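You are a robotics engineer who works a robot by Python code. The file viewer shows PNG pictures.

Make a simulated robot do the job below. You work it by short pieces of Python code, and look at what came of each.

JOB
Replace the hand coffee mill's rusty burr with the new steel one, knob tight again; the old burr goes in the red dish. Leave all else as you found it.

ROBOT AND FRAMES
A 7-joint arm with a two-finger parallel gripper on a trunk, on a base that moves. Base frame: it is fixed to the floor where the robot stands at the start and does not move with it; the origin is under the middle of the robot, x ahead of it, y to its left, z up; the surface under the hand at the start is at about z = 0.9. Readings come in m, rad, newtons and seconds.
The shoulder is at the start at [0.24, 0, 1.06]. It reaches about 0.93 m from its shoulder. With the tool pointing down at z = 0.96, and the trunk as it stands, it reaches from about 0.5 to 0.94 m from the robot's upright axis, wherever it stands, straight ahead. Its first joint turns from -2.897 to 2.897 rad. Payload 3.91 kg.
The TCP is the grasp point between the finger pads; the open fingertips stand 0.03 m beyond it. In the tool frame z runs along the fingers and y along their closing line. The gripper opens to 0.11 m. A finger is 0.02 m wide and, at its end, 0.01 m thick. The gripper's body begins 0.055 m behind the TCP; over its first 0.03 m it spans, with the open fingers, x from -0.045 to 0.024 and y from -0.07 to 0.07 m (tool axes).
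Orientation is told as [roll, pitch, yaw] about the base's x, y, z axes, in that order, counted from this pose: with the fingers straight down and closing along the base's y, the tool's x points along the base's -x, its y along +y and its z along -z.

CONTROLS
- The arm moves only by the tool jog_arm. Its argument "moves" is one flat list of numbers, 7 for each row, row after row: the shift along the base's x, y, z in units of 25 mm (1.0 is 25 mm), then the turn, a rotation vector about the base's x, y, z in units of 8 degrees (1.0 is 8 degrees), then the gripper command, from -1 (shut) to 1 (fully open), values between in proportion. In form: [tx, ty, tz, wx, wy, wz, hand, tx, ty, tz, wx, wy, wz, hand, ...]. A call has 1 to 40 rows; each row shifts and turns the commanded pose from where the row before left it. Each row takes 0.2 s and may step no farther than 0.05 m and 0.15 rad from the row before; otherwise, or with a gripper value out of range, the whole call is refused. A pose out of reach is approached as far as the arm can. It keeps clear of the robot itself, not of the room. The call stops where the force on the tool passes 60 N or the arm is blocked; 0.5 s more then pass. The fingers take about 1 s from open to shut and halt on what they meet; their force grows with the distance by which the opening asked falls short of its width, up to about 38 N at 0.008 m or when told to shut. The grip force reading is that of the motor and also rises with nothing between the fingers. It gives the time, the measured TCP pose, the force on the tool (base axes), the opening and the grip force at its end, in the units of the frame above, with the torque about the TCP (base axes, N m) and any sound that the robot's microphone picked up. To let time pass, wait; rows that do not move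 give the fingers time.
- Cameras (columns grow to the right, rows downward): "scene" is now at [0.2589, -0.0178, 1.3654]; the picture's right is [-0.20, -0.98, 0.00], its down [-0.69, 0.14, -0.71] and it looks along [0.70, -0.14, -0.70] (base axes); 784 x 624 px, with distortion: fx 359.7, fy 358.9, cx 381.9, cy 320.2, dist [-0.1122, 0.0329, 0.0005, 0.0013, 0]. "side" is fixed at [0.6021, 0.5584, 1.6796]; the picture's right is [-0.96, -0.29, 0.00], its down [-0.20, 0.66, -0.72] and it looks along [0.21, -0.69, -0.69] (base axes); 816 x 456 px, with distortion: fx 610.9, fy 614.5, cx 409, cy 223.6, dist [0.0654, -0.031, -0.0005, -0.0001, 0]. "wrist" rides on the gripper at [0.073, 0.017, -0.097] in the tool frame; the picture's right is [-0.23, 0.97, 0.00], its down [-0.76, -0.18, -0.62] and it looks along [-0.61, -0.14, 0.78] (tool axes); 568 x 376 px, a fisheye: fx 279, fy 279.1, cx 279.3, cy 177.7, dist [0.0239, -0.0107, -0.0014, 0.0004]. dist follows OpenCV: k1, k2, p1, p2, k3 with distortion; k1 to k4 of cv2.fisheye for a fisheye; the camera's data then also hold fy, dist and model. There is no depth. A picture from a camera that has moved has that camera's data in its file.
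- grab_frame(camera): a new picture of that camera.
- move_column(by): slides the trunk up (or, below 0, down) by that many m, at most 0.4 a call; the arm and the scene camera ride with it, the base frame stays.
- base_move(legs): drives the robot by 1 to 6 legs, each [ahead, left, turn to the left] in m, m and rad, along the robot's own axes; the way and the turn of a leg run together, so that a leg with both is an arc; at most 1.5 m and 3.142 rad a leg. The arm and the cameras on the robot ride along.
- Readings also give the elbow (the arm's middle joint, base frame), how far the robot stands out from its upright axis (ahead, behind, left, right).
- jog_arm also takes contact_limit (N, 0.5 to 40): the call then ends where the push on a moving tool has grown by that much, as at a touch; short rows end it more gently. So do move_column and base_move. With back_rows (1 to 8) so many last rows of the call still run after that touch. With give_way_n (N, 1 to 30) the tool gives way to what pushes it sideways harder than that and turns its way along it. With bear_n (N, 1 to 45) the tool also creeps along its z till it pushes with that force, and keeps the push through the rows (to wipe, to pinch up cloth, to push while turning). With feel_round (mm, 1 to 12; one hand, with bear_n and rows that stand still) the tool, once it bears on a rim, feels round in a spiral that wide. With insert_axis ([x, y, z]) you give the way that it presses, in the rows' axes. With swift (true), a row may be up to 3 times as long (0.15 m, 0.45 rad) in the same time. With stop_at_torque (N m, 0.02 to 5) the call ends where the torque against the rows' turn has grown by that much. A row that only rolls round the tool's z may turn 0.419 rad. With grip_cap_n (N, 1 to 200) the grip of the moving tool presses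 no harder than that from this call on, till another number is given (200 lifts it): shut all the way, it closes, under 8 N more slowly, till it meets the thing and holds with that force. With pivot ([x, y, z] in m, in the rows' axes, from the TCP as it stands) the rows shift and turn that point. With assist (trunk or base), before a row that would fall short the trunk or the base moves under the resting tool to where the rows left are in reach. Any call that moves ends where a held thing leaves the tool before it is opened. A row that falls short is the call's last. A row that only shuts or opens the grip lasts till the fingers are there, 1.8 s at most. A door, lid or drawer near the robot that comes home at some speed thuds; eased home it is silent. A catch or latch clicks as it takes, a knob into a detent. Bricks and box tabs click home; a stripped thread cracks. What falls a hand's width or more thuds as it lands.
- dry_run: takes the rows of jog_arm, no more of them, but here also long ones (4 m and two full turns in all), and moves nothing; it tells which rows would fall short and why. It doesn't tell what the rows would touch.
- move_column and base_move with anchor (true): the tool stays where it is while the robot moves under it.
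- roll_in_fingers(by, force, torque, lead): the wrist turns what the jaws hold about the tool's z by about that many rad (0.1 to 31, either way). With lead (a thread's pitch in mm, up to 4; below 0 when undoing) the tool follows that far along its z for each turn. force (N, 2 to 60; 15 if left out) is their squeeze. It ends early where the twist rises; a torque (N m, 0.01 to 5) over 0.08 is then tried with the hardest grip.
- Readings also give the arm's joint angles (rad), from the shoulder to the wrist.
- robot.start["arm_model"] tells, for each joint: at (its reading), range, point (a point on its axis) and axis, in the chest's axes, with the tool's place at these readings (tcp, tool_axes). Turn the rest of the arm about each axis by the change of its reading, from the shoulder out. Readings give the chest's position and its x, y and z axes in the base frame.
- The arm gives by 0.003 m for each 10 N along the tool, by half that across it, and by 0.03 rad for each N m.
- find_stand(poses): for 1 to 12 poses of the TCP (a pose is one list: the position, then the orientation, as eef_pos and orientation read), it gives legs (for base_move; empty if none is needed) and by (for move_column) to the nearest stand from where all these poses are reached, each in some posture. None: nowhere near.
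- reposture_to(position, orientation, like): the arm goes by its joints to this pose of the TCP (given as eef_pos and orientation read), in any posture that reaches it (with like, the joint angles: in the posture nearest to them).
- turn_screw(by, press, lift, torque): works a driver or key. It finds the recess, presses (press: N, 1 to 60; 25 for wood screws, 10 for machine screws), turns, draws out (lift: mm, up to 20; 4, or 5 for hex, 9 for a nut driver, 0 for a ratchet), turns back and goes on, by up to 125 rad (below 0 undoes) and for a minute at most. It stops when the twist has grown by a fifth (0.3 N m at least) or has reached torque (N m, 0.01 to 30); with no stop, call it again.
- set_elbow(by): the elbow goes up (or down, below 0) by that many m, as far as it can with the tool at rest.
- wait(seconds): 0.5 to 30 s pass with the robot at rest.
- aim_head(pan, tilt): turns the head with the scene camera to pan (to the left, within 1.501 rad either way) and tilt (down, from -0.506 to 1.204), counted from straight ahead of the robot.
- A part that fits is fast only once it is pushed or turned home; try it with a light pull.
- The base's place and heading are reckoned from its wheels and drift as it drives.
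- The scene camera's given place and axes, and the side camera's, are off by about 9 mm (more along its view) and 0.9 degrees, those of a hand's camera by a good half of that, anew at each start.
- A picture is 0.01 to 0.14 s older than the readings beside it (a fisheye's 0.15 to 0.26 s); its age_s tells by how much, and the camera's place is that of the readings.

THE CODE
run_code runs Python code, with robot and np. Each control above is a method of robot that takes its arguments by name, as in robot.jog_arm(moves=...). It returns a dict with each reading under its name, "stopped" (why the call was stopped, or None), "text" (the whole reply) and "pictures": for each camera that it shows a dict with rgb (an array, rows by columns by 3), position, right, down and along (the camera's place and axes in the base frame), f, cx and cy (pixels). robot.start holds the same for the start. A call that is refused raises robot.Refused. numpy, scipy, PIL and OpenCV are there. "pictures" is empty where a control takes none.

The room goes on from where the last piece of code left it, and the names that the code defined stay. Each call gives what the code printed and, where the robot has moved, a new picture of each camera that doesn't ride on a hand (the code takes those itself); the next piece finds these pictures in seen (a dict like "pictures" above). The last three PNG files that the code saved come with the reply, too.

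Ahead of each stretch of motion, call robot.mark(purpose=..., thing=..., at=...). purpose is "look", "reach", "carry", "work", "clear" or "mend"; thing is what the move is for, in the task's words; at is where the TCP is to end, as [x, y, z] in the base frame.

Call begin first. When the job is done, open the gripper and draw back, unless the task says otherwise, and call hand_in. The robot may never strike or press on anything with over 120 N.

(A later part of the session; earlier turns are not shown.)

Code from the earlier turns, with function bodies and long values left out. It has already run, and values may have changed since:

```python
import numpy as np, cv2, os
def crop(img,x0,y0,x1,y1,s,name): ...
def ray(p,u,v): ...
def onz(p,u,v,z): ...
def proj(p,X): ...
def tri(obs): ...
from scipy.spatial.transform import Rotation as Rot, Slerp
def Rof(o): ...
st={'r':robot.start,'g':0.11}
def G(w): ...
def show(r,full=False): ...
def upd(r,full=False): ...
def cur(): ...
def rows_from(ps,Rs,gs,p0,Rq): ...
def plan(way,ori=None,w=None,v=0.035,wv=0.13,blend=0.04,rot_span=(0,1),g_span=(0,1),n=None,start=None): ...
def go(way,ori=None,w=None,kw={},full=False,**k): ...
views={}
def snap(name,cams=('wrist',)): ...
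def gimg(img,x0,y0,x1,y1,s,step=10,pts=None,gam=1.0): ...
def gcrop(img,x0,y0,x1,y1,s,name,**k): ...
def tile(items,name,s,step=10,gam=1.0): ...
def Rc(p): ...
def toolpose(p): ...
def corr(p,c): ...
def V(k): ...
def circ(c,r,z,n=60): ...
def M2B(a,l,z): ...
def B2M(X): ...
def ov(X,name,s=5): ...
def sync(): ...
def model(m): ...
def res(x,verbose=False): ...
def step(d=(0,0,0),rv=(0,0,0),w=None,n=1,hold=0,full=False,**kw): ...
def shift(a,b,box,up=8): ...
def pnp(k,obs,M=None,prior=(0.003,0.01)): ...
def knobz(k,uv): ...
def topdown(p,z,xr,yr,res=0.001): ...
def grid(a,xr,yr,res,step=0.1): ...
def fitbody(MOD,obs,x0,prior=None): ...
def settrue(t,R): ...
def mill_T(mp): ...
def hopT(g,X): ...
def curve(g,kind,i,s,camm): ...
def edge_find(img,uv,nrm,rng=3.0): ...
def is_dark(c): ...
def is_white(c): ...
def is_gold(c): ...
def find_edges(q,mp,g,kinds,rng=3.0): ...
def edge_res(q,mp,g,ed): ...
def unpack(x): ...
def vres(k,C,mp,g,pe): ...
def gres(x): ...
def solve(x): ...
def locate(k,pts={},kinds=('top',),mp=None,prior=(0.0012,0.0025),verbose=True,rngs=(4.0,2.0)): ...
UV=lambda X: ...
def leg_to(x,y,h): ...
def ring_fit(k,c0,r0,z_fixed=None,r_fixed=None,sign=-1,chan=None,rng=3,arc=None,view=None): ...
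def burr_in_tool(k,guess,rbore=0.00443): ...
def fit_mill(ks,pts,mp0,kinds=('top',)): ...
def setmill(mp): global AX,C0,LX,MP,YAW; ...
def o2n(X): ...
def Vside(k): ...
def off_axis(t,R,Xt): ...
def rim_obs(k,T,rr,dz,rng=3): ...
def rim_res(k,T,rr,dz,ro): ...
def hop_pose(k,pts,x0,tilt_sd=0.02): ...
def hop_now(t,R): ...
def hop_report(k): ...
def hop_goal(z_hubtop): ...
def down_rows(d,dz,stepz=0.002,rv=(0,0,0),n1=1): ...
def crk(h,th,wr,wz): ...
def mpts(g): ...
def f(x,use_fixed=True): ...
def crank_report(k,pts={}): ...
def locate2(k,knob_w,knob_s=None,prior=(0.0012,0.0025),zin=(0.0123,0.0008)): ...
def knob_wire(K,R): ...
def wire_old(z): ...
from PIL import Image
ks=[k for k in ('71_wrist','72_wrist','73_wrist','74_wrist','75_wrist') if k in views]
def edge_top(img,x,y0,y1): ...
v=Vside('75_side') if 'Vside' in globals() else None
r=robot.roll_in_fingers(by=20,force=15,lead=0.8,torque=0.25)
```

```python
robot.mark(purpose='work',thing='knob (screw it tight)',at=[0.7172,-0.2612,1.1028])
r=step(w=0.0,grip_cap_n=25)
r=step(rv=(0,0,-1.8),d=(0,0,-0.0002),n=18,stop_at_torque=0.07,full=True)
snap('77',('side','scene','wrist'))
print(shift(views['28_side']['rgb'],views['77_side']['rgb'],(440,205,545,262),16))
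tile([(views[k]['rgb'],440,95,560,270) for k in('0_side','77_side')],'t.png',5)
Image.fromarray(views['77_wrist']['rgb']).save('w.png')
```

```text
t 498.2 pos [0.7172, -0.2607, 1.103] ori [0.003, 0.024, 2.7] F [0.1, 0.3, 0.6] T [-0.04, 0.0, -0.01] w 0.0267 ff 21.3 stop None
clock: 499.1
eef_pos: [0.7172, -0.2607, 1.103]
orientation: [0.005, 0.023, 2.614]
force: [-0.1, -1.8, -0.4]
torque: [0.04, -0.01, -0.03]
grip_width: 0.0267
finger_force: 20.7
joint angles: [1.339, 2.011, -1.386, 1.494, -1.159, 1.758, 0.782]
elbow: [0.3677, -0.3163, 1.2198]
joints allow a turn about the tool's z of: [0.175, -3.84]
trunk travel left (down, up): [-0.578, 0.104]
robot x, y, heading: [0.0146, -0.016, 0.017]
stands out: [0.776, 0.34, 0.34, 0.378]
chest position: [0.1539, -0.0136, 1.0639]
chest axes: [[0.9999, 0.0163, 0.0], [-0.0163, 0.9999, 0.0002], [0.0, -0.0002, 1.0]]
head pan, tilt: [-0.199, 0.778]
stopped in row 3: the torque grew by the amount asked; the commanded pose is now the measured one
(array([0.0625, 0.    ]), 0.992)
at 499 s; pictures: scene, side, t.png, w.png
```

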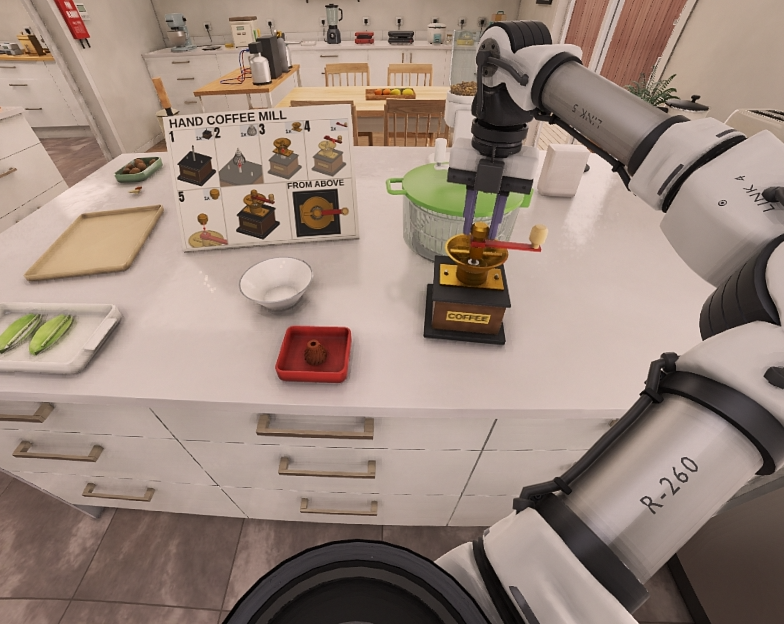

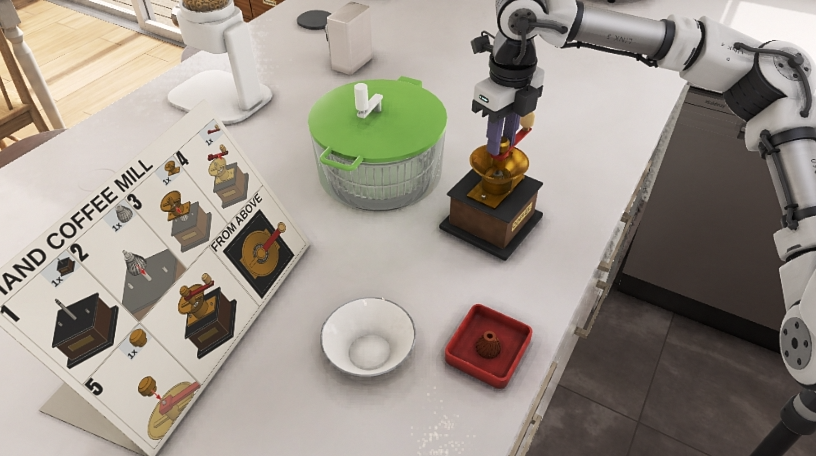

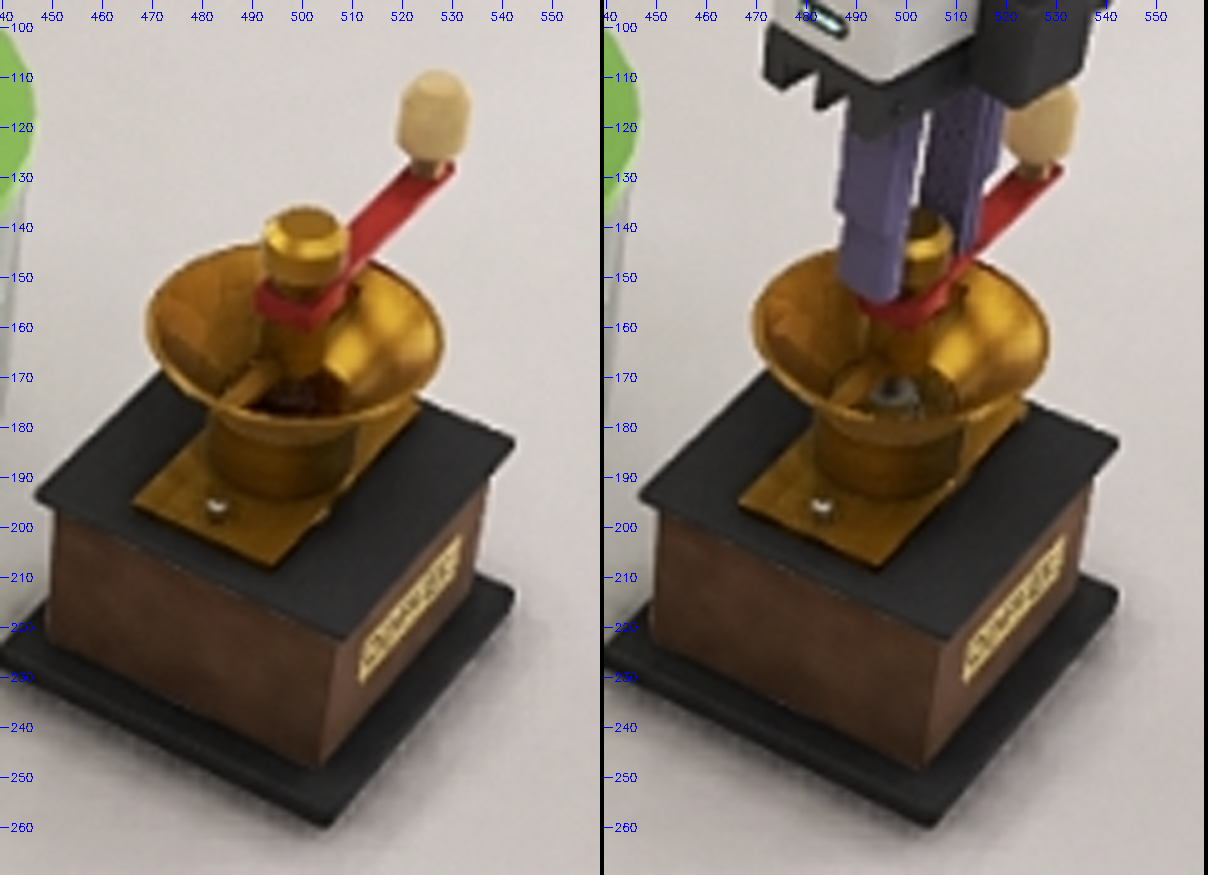

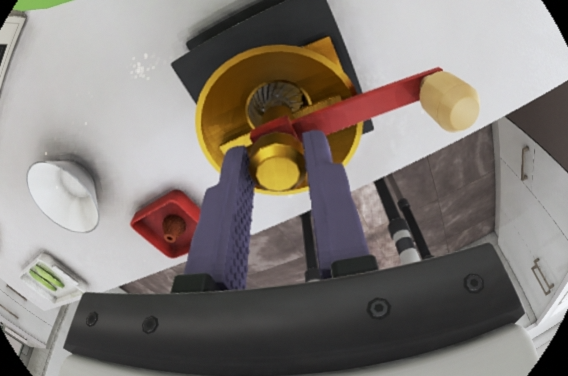

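```python
r=step(rv=(0,0,-0.14),n=7,stop_at_torque=0.2,full=True)
snap('78',('side','scene','wrist'))
print(shift(views['28_side']['rgb'],views['78_side']['rgb'],(440,205,545,262),16))
tile([(views[k]['rgb'],440,95,560,270) for k in('0_side','78_side')],'t.png',5)
tile([(views[k]['rgb'],235,110,325,205) for k in ('76_wrist','77_wrist','78_wrist')],'t2.png',5)
```

```text
clock: 500.9
eef_pos: [0.7172, -0.2606, 1.103]
orientation: [0.006, 0.027, 2.479]
force: [-0.4, -3.2, 0.9]
torque: [-0.03, -0.05, 0.08]
grip_width: 0.0267
finger_force: 20.8
joint angles: [1.339, 2.025, -1.401, 1.492, -1.145, 1.747, 0.913]
elbow: [0.3683, -0.3146, 1.2295]
joints allow a turn about the tool's z of: [0.0, -4.014]
trunk travel left (down, up): [-0.578, 0.104]
robot x, y, heading: [0.0145, -0.016, 0.017]
stands out: [0.767, 0.34, 0.34, 0.376]
chest position: [0.1539, -0.0137, 1.0639]
chest axes: [[0.9999, 0.0162, 0.0], [-0.0162, 0.9999, 0.0002], [0.0, -0.0002, 1.0]]
head pan, tilt: [-0.199, 0.778]
(array([0.0625, 0.    ]), 0.993)
at 501 s; pictures: scene, side, t.png, t2.png
```

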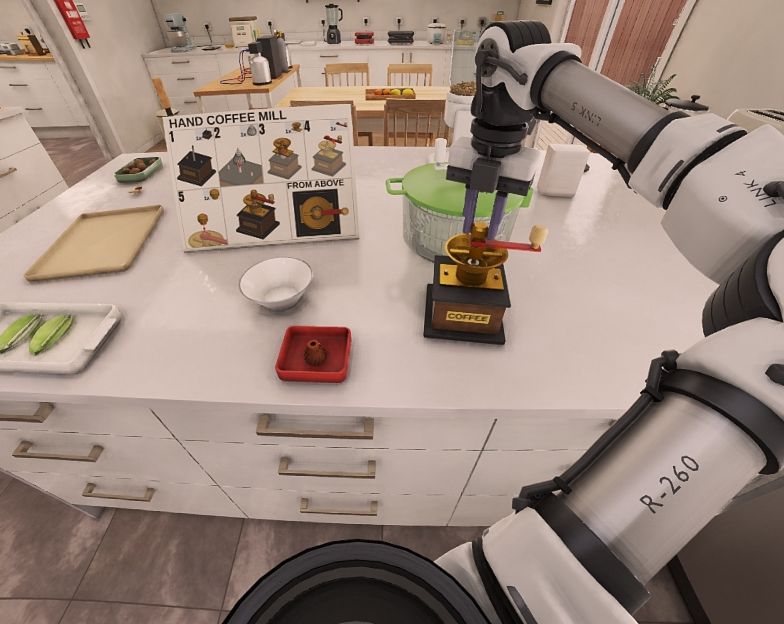

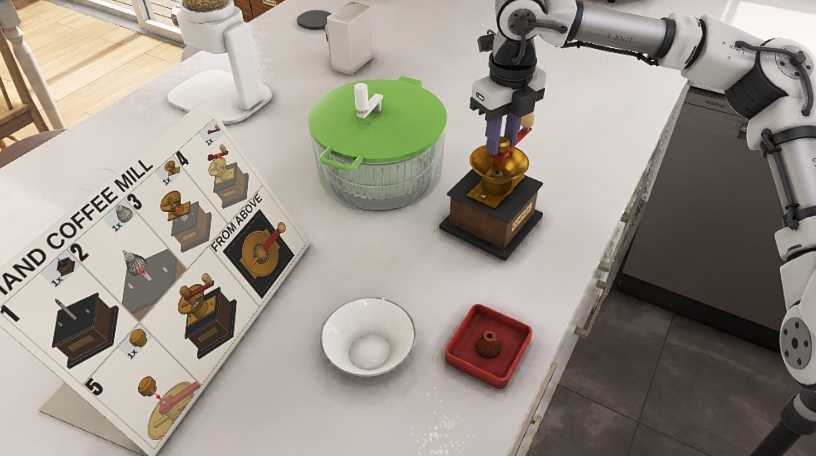

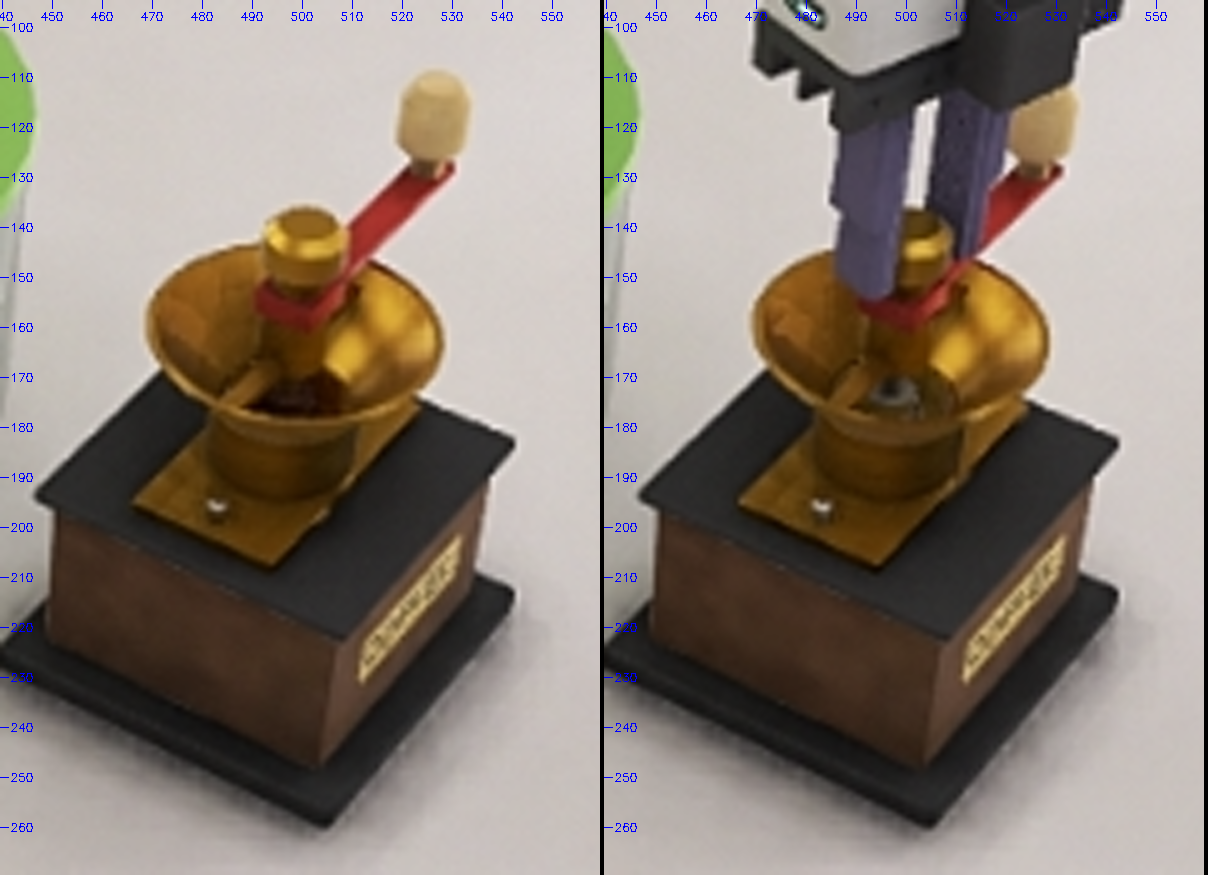

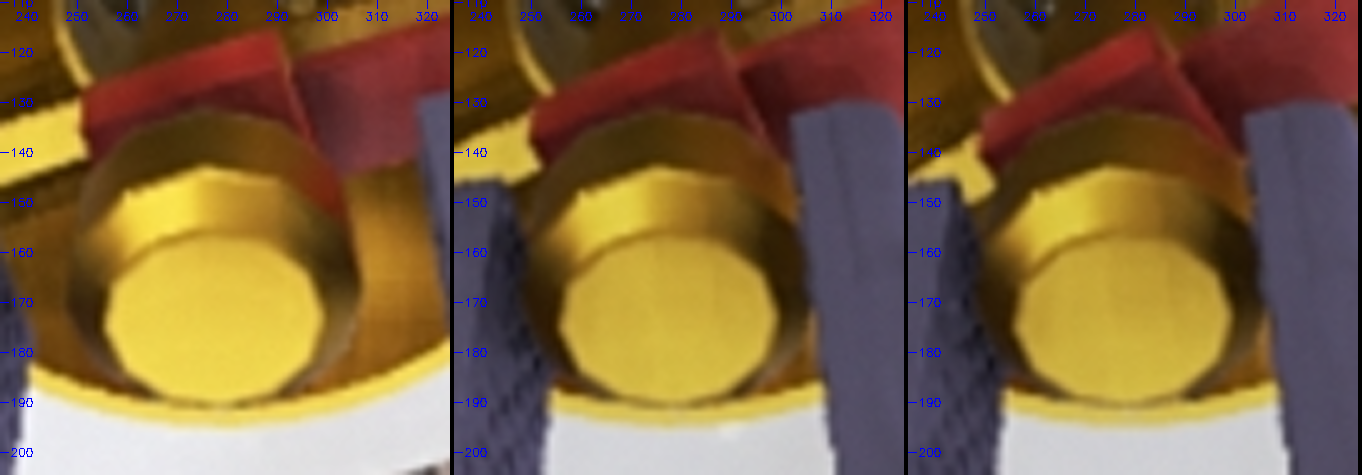

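```python
r=step(w=0.038)
p,o=cur()
Rc=Rot.from_euler('xyz',o); Rt=Rot.from_euler('xyz',[0.008,0.006,o[2]+2.0])
rv=(Rt*Rc.inv()).as_rotvec(); print(rv)
r=step(d=(0,-0.0015,0),rv=rv,n=14,full=True)
snap('79',('side','scene','wrist'))
tile([(views[k]['rgb'],215,110,345,215) for k in ('75_wrist','76_wrist','79_wrist')],'t2.png',4)
print([round(float(edge_top(views['79_side']['rgb'],x,131,140)),2) for x in range(497,506)])
tile([(views[k]['rgb'],470,100,545,185) for k in('0_side','79_side')],'t.png',8)
```

```text
t 501.9 pos [0.7177, -0.2604, 1.1035] ori [0.006, 0.025, 2.478] F [-0.4, 0.4, -0.2] T [0.0, 0.0, -0.01] w 0.0379 ff 0.0 stop None
[-0.00969667  0.02052914  1.99989872]
clock: 505.1
eef_pos: [0.7166, -0.261, 1.104]
orientation: [0.009, 0.005, -1.807]
force: [0.2, -0.1, 0.0]
torque: [-0.01, 0.0, -0.01]
grip_width: 0.0379
finger_force: 0.1
joint angles: [1.304, 1.883, -1.262, 1.484, -1.269, 1.881, -1.04]
elbow: [0.3826, -0.3284, 1.1872]
joints allow a turn about the tool's z of: [1.396, -1.92]
trunk travel left (down, up): [-0.578, 0.104]
robot x, y, heading: [0.0146, -0.016, 0.017]
stands out: [0.758, 0.34, 0.34, 0.386]
chest position: [0.1533, -0.0141, 1.0646]
chest axes: [[0.9999, 0.0162, 0.0001], [-0.0162, 0.9999, 0.0], [-0.0001, 0.0, 1.0]]
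head pan, tilt: [-0.199, 0.778]
[136.71, 136.18, 136.14, 135.97, 135.89, 136.1, 136.25, 136.58, 137.0]
at 505 s; pictures: scene, side, t2.png, t.png
```

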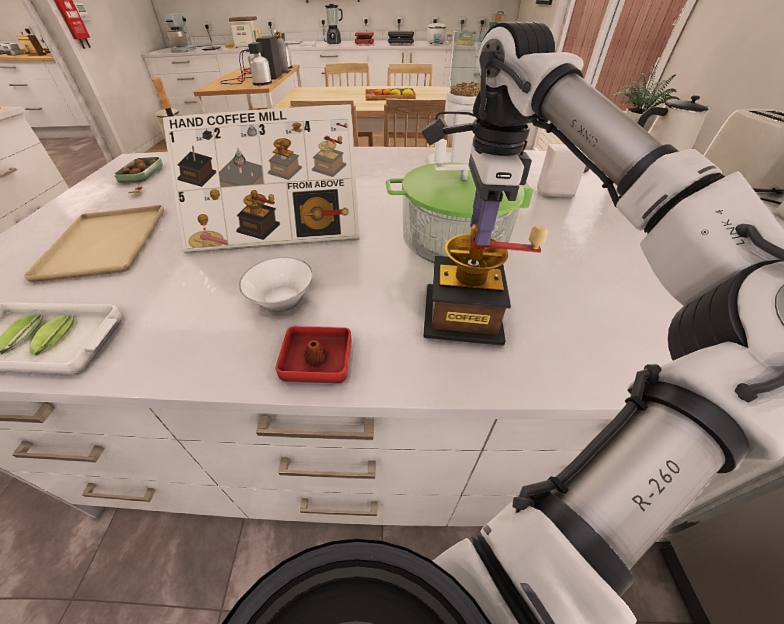

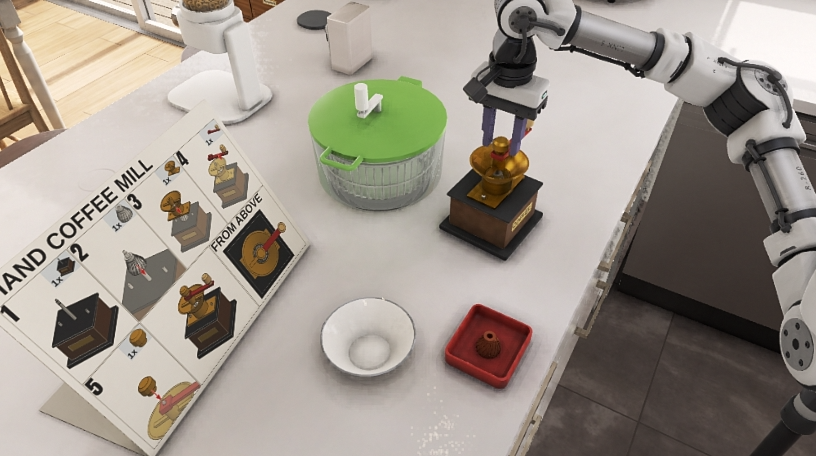

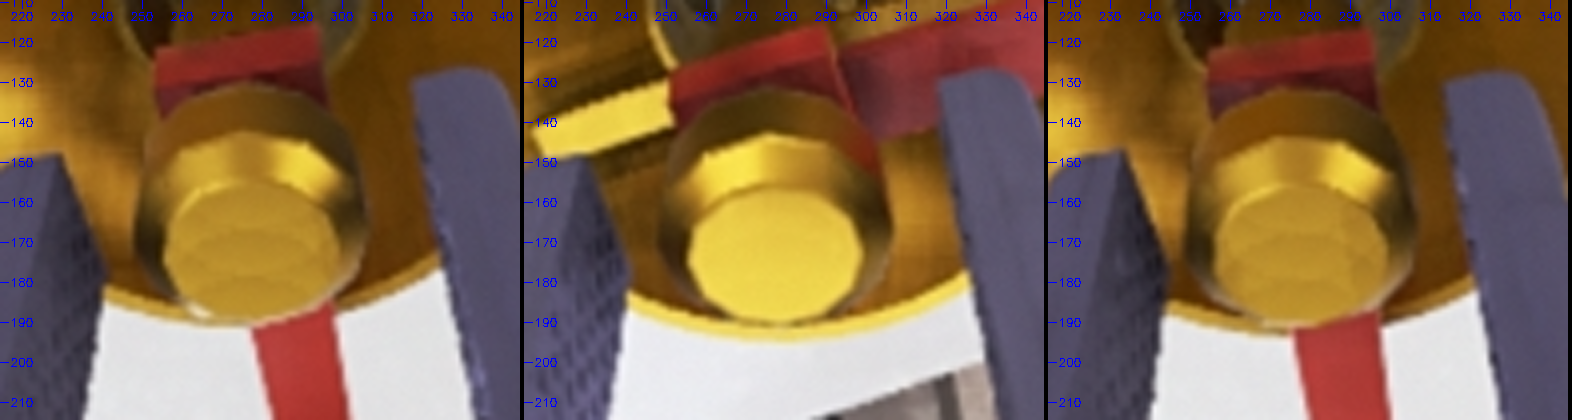

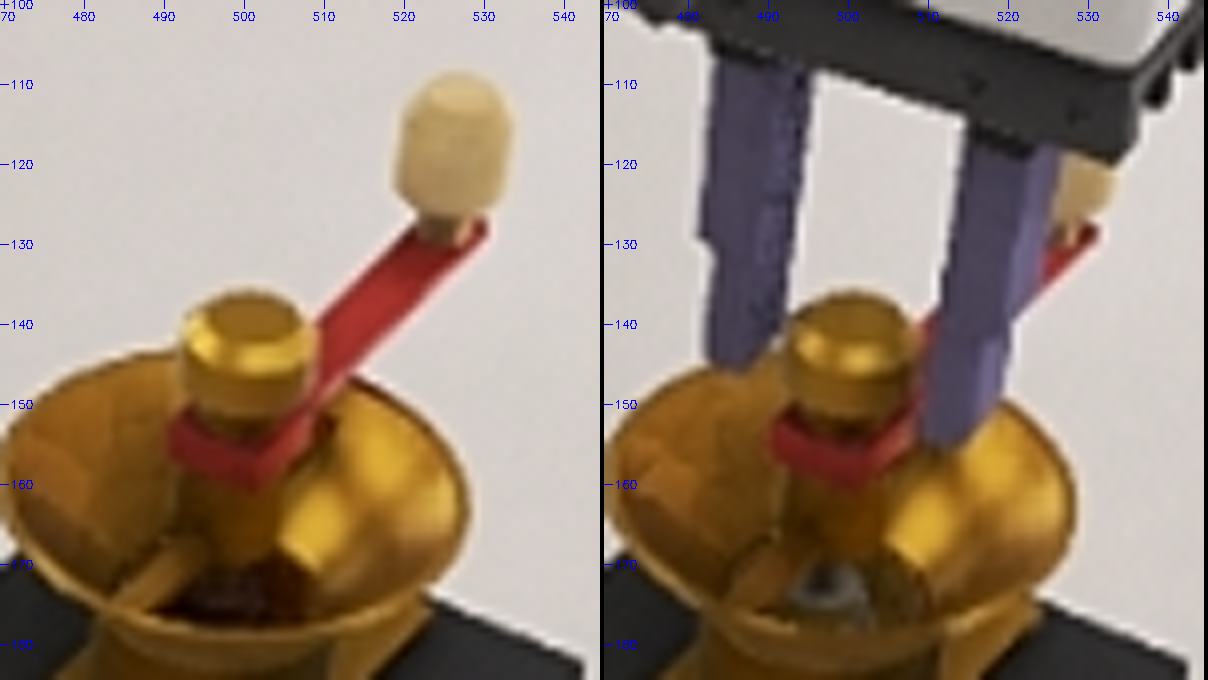

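```python
robot.mark(purpose='work',thing='knob (snug it tight)',at=[0.7168,-0.2615,1.103])
r=step(w=0.0,grip_cap_n=30)
r=step(rv=(0,0,-0.35),n=10,stop_at_torque=0.2,full=True)
snap('80',('side','scene','wrist'))
print(shift(views['28_side']['rgb'],views['80_side']['rgb'],(440,205,545,262),16))
tile([(views[k]['rgb'],440,95,560,270) for k in('0_side','80_side')],'t.png',5)
tile([(views[k]['rgb'],235,110,325,205) for k in ('79_wrist','80_wrist')],'t2.png',6)
```

```text
t 506.2 pos [0.7181, -0.2625, 1.1026] ori [0.01, 0.005, -1.809] F [1.1, 0.2, -1.0] T [0.02, -0.02, 0.04] w 0.0269 ff 29.6 stop None
clock: 511.6
eef_pos: [0.718, -0.2624, 1.1026]
orientation: [0.011, 0.003, -2.125]
force: [0.4, 0.8, 0.1]
torque: [0.02, 0.03, -0.1]
grip_width: 0.0267
finger_force: 29.7
joint angles: [1.311, 1.909, -1.288, 1.485, -1.248, 1.855, -0.731]
elbow: [0.3759, -0.3273, 1.1943]
joints allow a turn about the tool's z of: [1.396, -2.269]
trunk travel left (down, up): [-0.579, 0.103]
robot x, y, heading: [0.0146, -0.016, 0.017]
stands out: [0.777, 0.34, 0.34, 0.385]
chest position: [0.1533, -0.014, 1.0646]
chest axes: [[0.9999, 0.0163, 0.0], [-0.0163, 0.9999, 0.0], [0.0, 0.0, 1.0]]
head pan, tilt: [-0.199, 0.778]
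stopped in row 10: the torque grew by the amount asked; the commanded pose is now the measured one
(array([0.0625, 0.    ]), 0.992)
at 512 s; pictures: scene, side, t.png, t2.png
```

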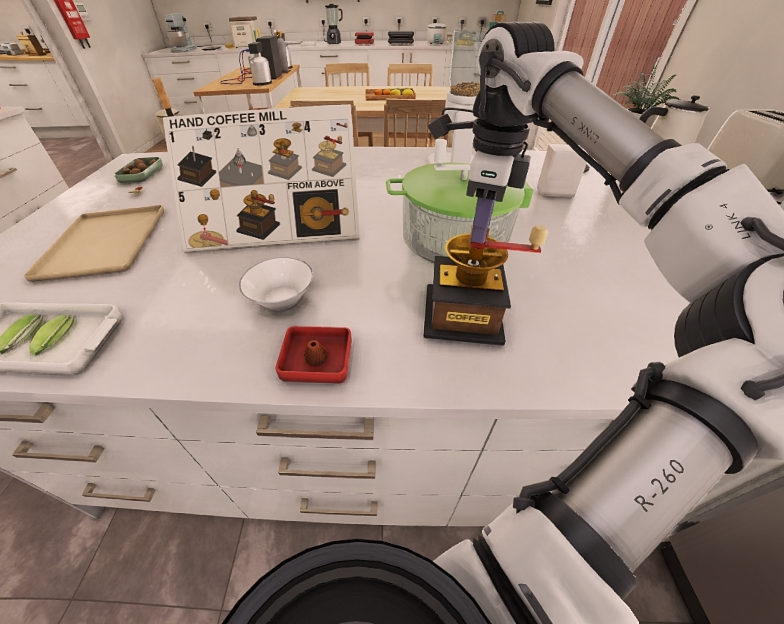

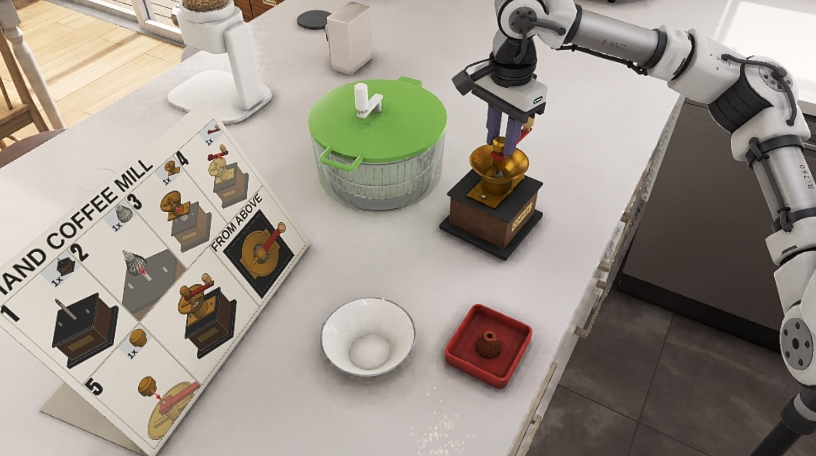

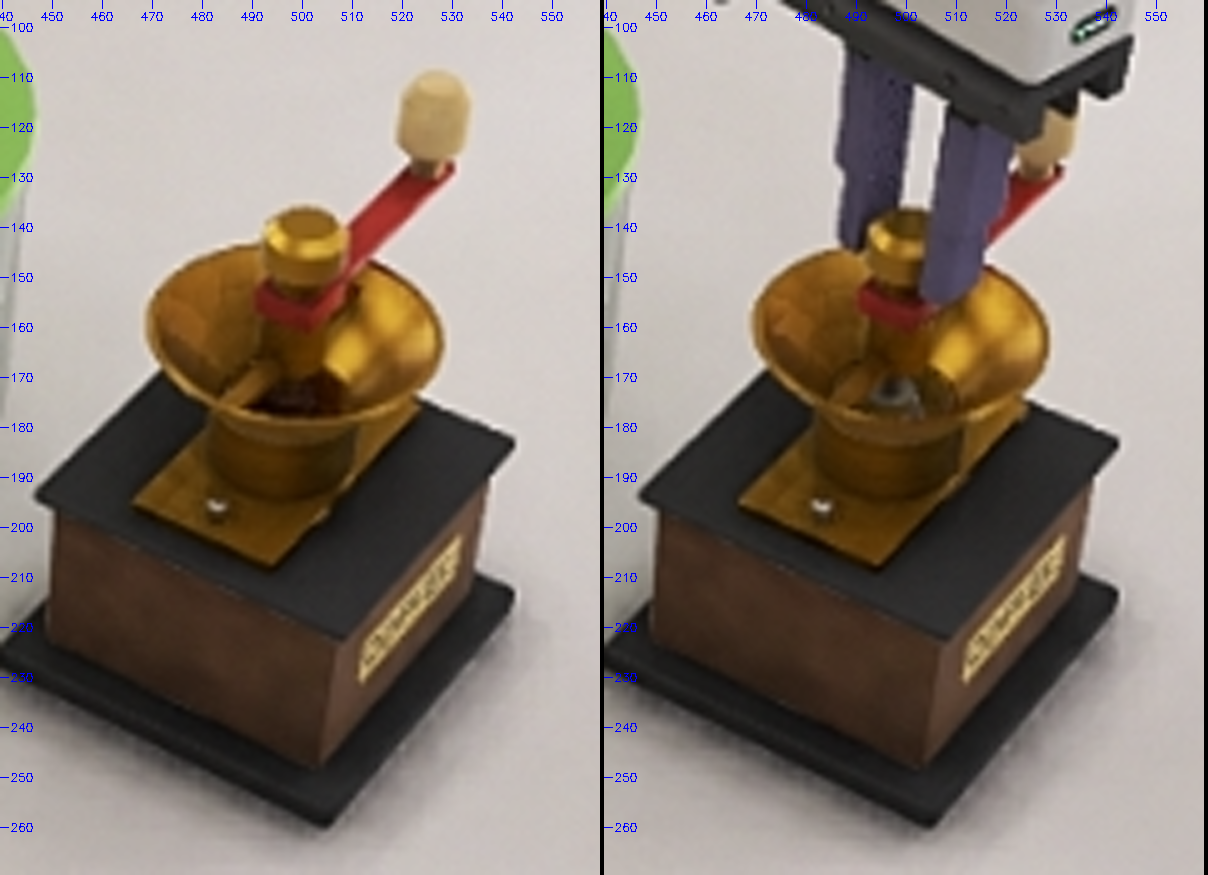

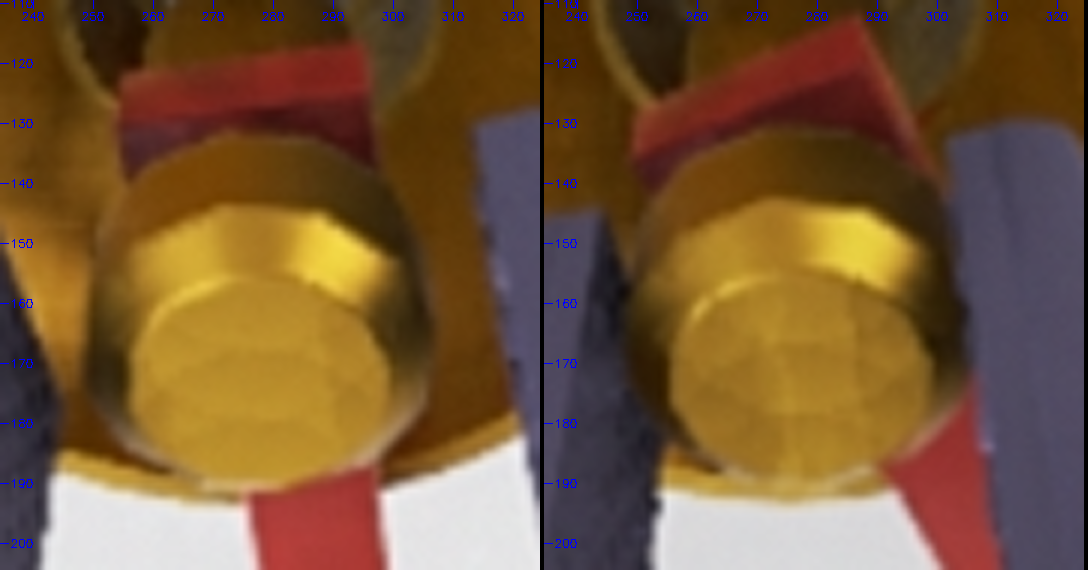

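```python
r=step(rv=(0,0,-0.12),n=4,stop_at_torque=0.42,full=True)
snap('81',('side','scene','wrist'))
print(shift(views['28_side']['rgb'],views['81_side']['rgb'],(440,205,545,262),16), shift(views['80_side']['rgb'],views['81_side']['rgb'],(440,205,480,250),16))
tile([(views[k]['rgb'],440,95,560,270) for k in('0_side','81_side')],'t.png',5)
tile([(views[k]['rgb'],235,110,325,205) for k in ('80_wrist','81_wrist')],'t2.png',6)
```

```text
clock: 513.4
eef_pos: [0.718, -0.2623, 1.1026]
orientation: [0.011, 0.004, -2.231]
force: [-0.6, 0.0, -0.5]
torque: [-0.01, 0.01, 0.25]
grip_width: 0.0267
finger_force: 30.0
joint angles: [1.314, 1.918, -1.297, 1.485, -1.241, 1.848, -0.628]
elbow: [0.3789, -0.3276, 1.1953]
joints allow a turn about the tool's z of: [1.222, -2.443]
trunk travel left (down, up): [-0.579, 0.103]
robot x, y, heading: [0.0146, -0.016, 0.017]
stands out: [0.783, 0.34, 0.34, 0.384]
chest position: [0.1533, -0.0141, 1.0646]
chest axes: [[0.9999, 0.0163, 0.0], [-0.0163, 0.9999, 0.0], [0.0, 0.0, 1.0]]
head pan, tilt: [-0.199, 0.778]
(array([0.0625, 0.    ]), 0.993) (array([0., 0.]), 0.999)
at 513 s; pictures: scene, side, t.png, t2.png
```

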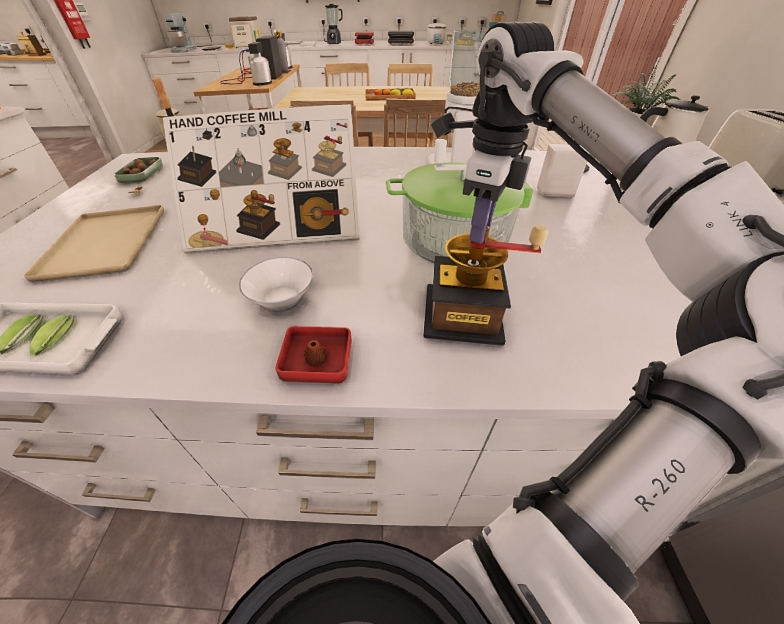

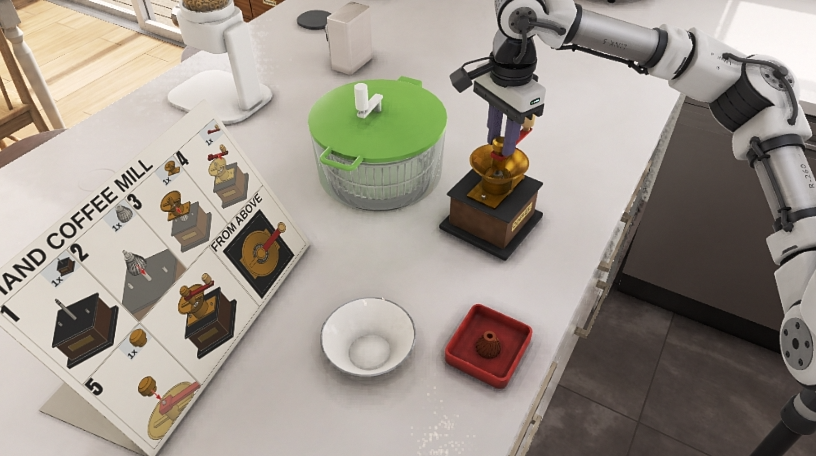

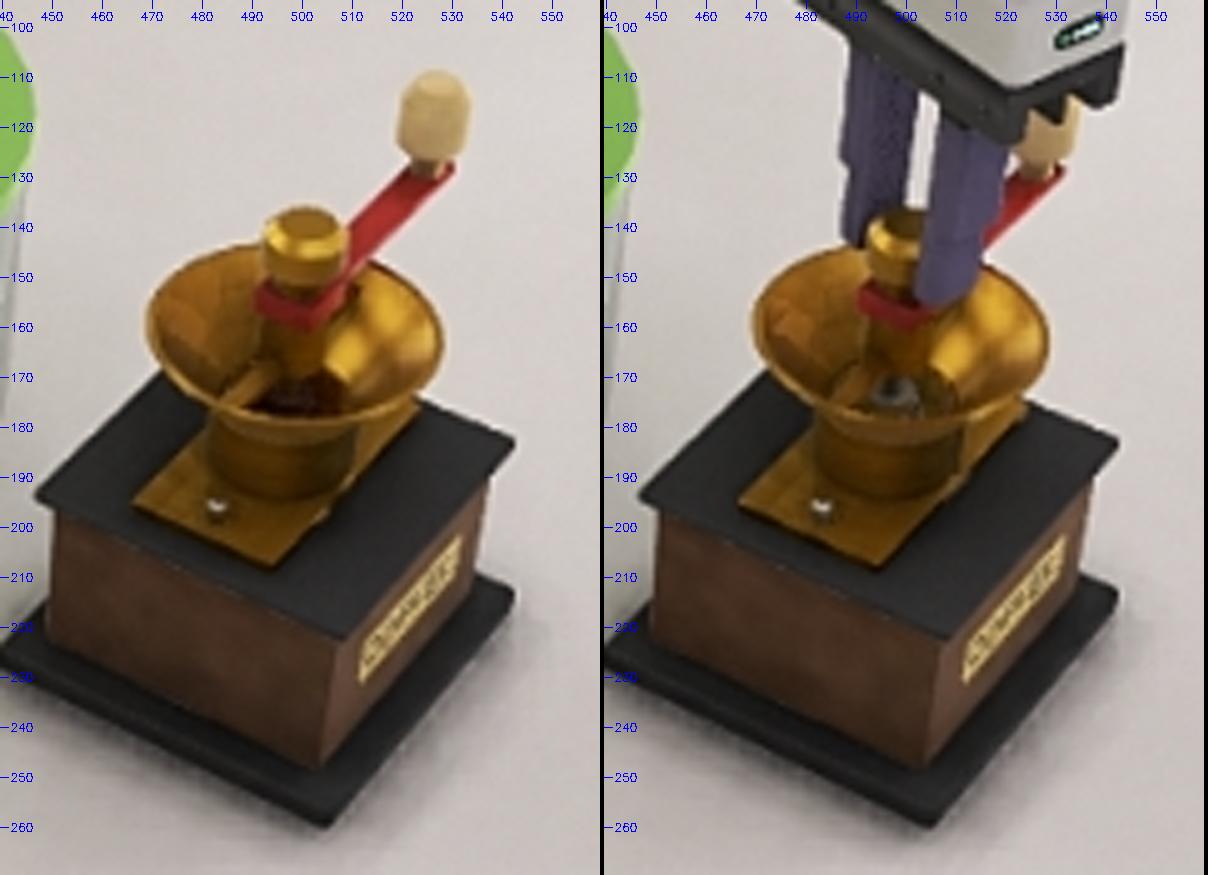

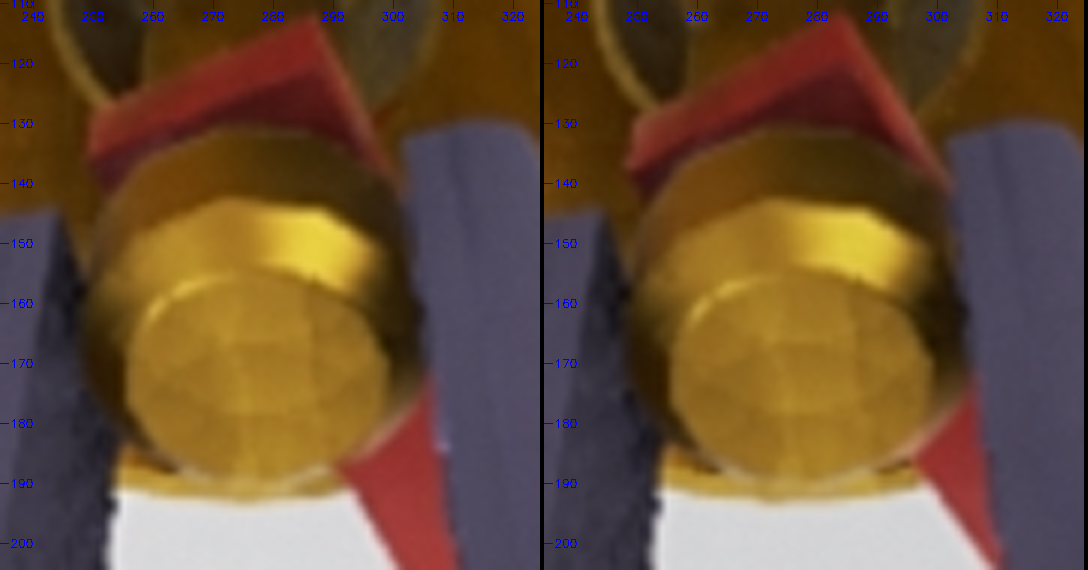

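```python
g=G(0.06)
rows=[0,0,0.08/0.025,0,0,0,g, -0.06/0.025,0.05/0.025,0.05/0.025,0,0,0,g]
d=robot.dry_run(moves=rows); print(d['text'])
```

```text
would fall short: row 2 (row 2: the arm would meet the robot's body; short by 0.045 m and 0.0 rad; another posture of the arm reaches the last pose; with assist the robot looks for a place from which the rows are in reach)
at 513 s; pictures: scene, side
```

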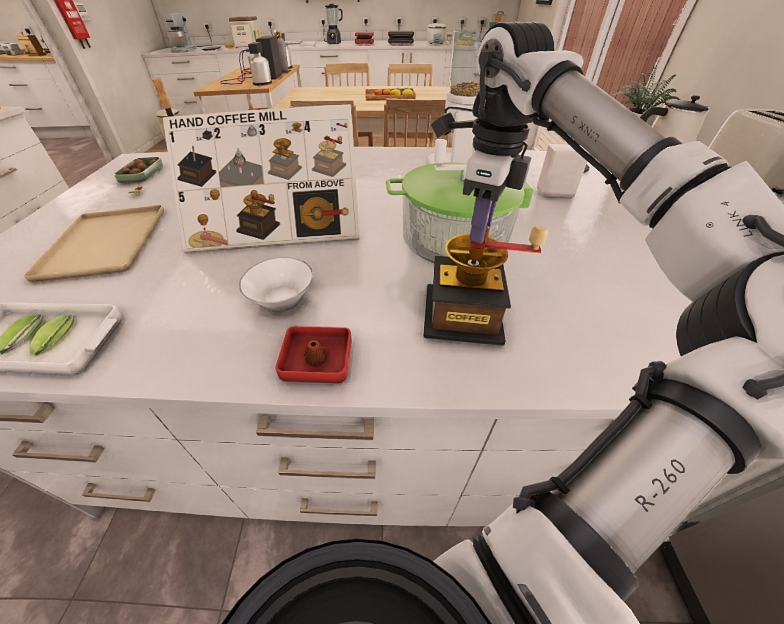

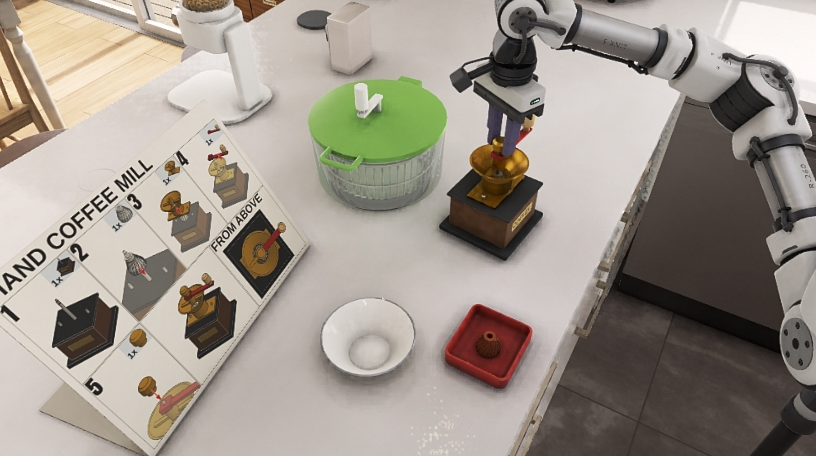

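```python
for way in ([[0.718,-0.262,1.24]],
            [[0.718,-0.262,1.19],[0.72,-0.16,1.23]],
            [[0.718,-0.262,1.19],[0.73,-0.12,1.22]],
            [[0.718,-0.262,1.19],[0.70,-0.12,1.22]]):
    rows,_=plan(way,None,0.08)
    print(way,len(rows)//7,robot.dry_run(moves=rows)['text'][:300])
```

```text
[[0.718, -0.262, 1.24]] 6 would fall short: row 6 (row 6: the arm would meet the robot's body; short by 0.01 m and 0.0 rad; the last pose is in reach with the trunk moved by 0.05 m; with assist the robot looks for a place from which the rows are in reach)
[[0.718, -0.262, 1.19], [0.72, -0.16, 1.23]] 8 every row is in reach
[[0.718, -0.262, 1.19], [0.73, -0.12, 1.22]] 9 every row is in reach
[[0.718, -0.262, 1.19], [0.7, -0.12, 1.22]] 9 every row is in reach
at 513 s; pictures: scene, side
```

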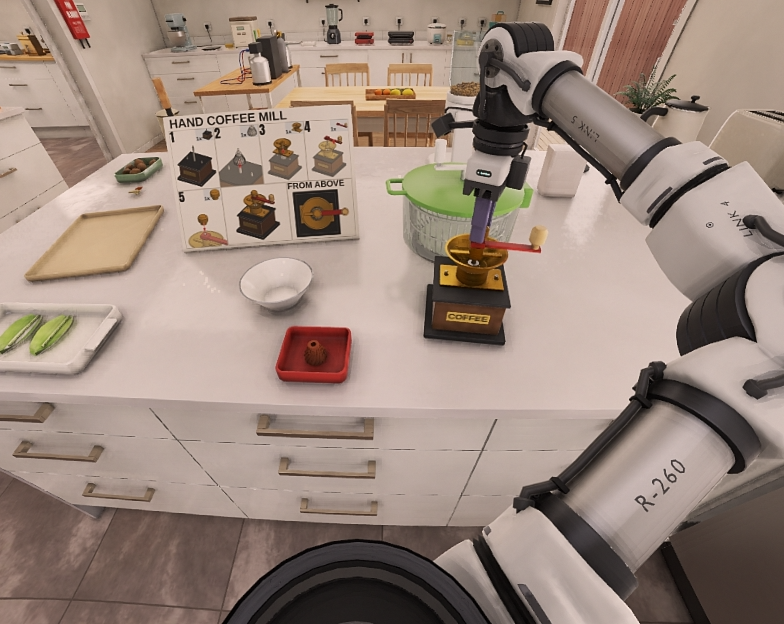

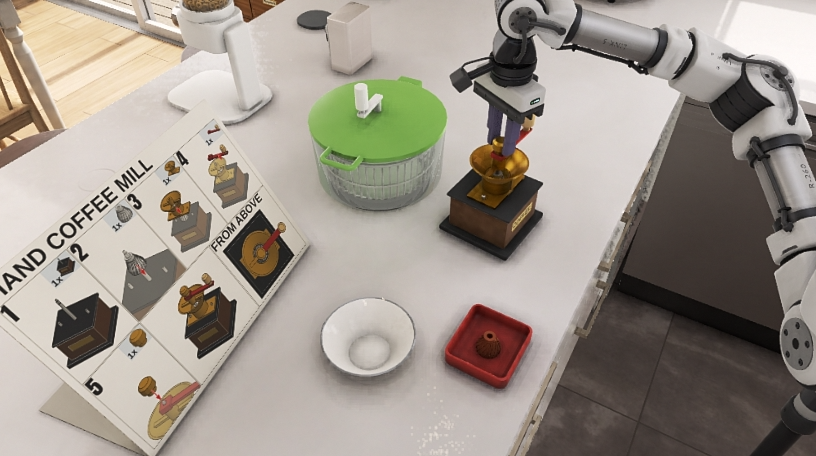

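```python
robot.mark(purpose='clear',thing='knob',at=[0.70,-0.12,1.22])
r=step(w=0.045)
r=go([[0.718,-0.262,1.19],[0.70,-0.12,1.22]],None,0.09,v=0.028,g_span=(0.3,1),full=True)
snap('82',('side','scene','wrist'))
print(shift(views['0_side']['rgb'],views['82_side']['rgb'],(440,205,545,262),16))
print([round(float(edge_top(views['82_side']['rgb'],x,131,140)),2) for x in range(497,506)])
tile([(views[k]['rgb'],430,95,560,270) for k in('0_side','82_side')],'t.png',5)
a=views['0_side']['rgb'];b=views['82_side']['rgb']
dd=np.abs(a.astype(int)-b.astype(int)).max(2).clip(0,85)*3
Image.fromarray(np.vstack([a,b,np.dstack([dd]*3).astype(np.uint8)])).save('d.png')
Image.fromarray(np.hstack([views['0_scene']['rgb'],views['82_scene']['rgb']])).save('s.png')
```

```text
t 514.2 pos [0.7179, -0.2623, 1.1026] ori [0.009, 0.005, -2.24] F [0.3, 0.7, 0.6] T [0.01, 0.01, 0.02] w 0.0447 ff 0.0 stop None
clock: 516.9
eef_pos: [0.7002, -0.1202, 1.2187]
orientation: [0.009, 0.003, -2.241]
force: [0.2, -0.1, 0.1]
torque: [-0.01, -0.04, -0.03]
grip_width: 0.0896
finger_force: 0.1
joint angles: [1.155, 2.131, -1.166, 1.473, -1.014, 1.96, -0.337]
elbow: [0.4045, -0.2702, 1.2664]
joints allow a turn about the tool's z of: [3.316, -2.618]
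trunk travel left (down, up): [-0.579, 0.103]
robot x, y, heading: [0.0145, -0.016, 0.017]
stands out: [0.769, 0.34, 0.34, 0.34]
chest position: [0.1533, -0.0141, 1.0646]
chest axes: [[0.9999, 0.0162, 0.0], [-0.0162, 0.9999, 0.0001], [0.0, -0.0001, 1.0]]
head pan, tilt: [-0.199, 0.778]
(array([0.    , 0.0625]), 0.999)
[136.47, 136.21, 136.09, 135.98, 136.06, 136.13, 136.2, 136.58, 137.04]
at 517 s; pictures: scene, side, t.png, d.png, s.png
```

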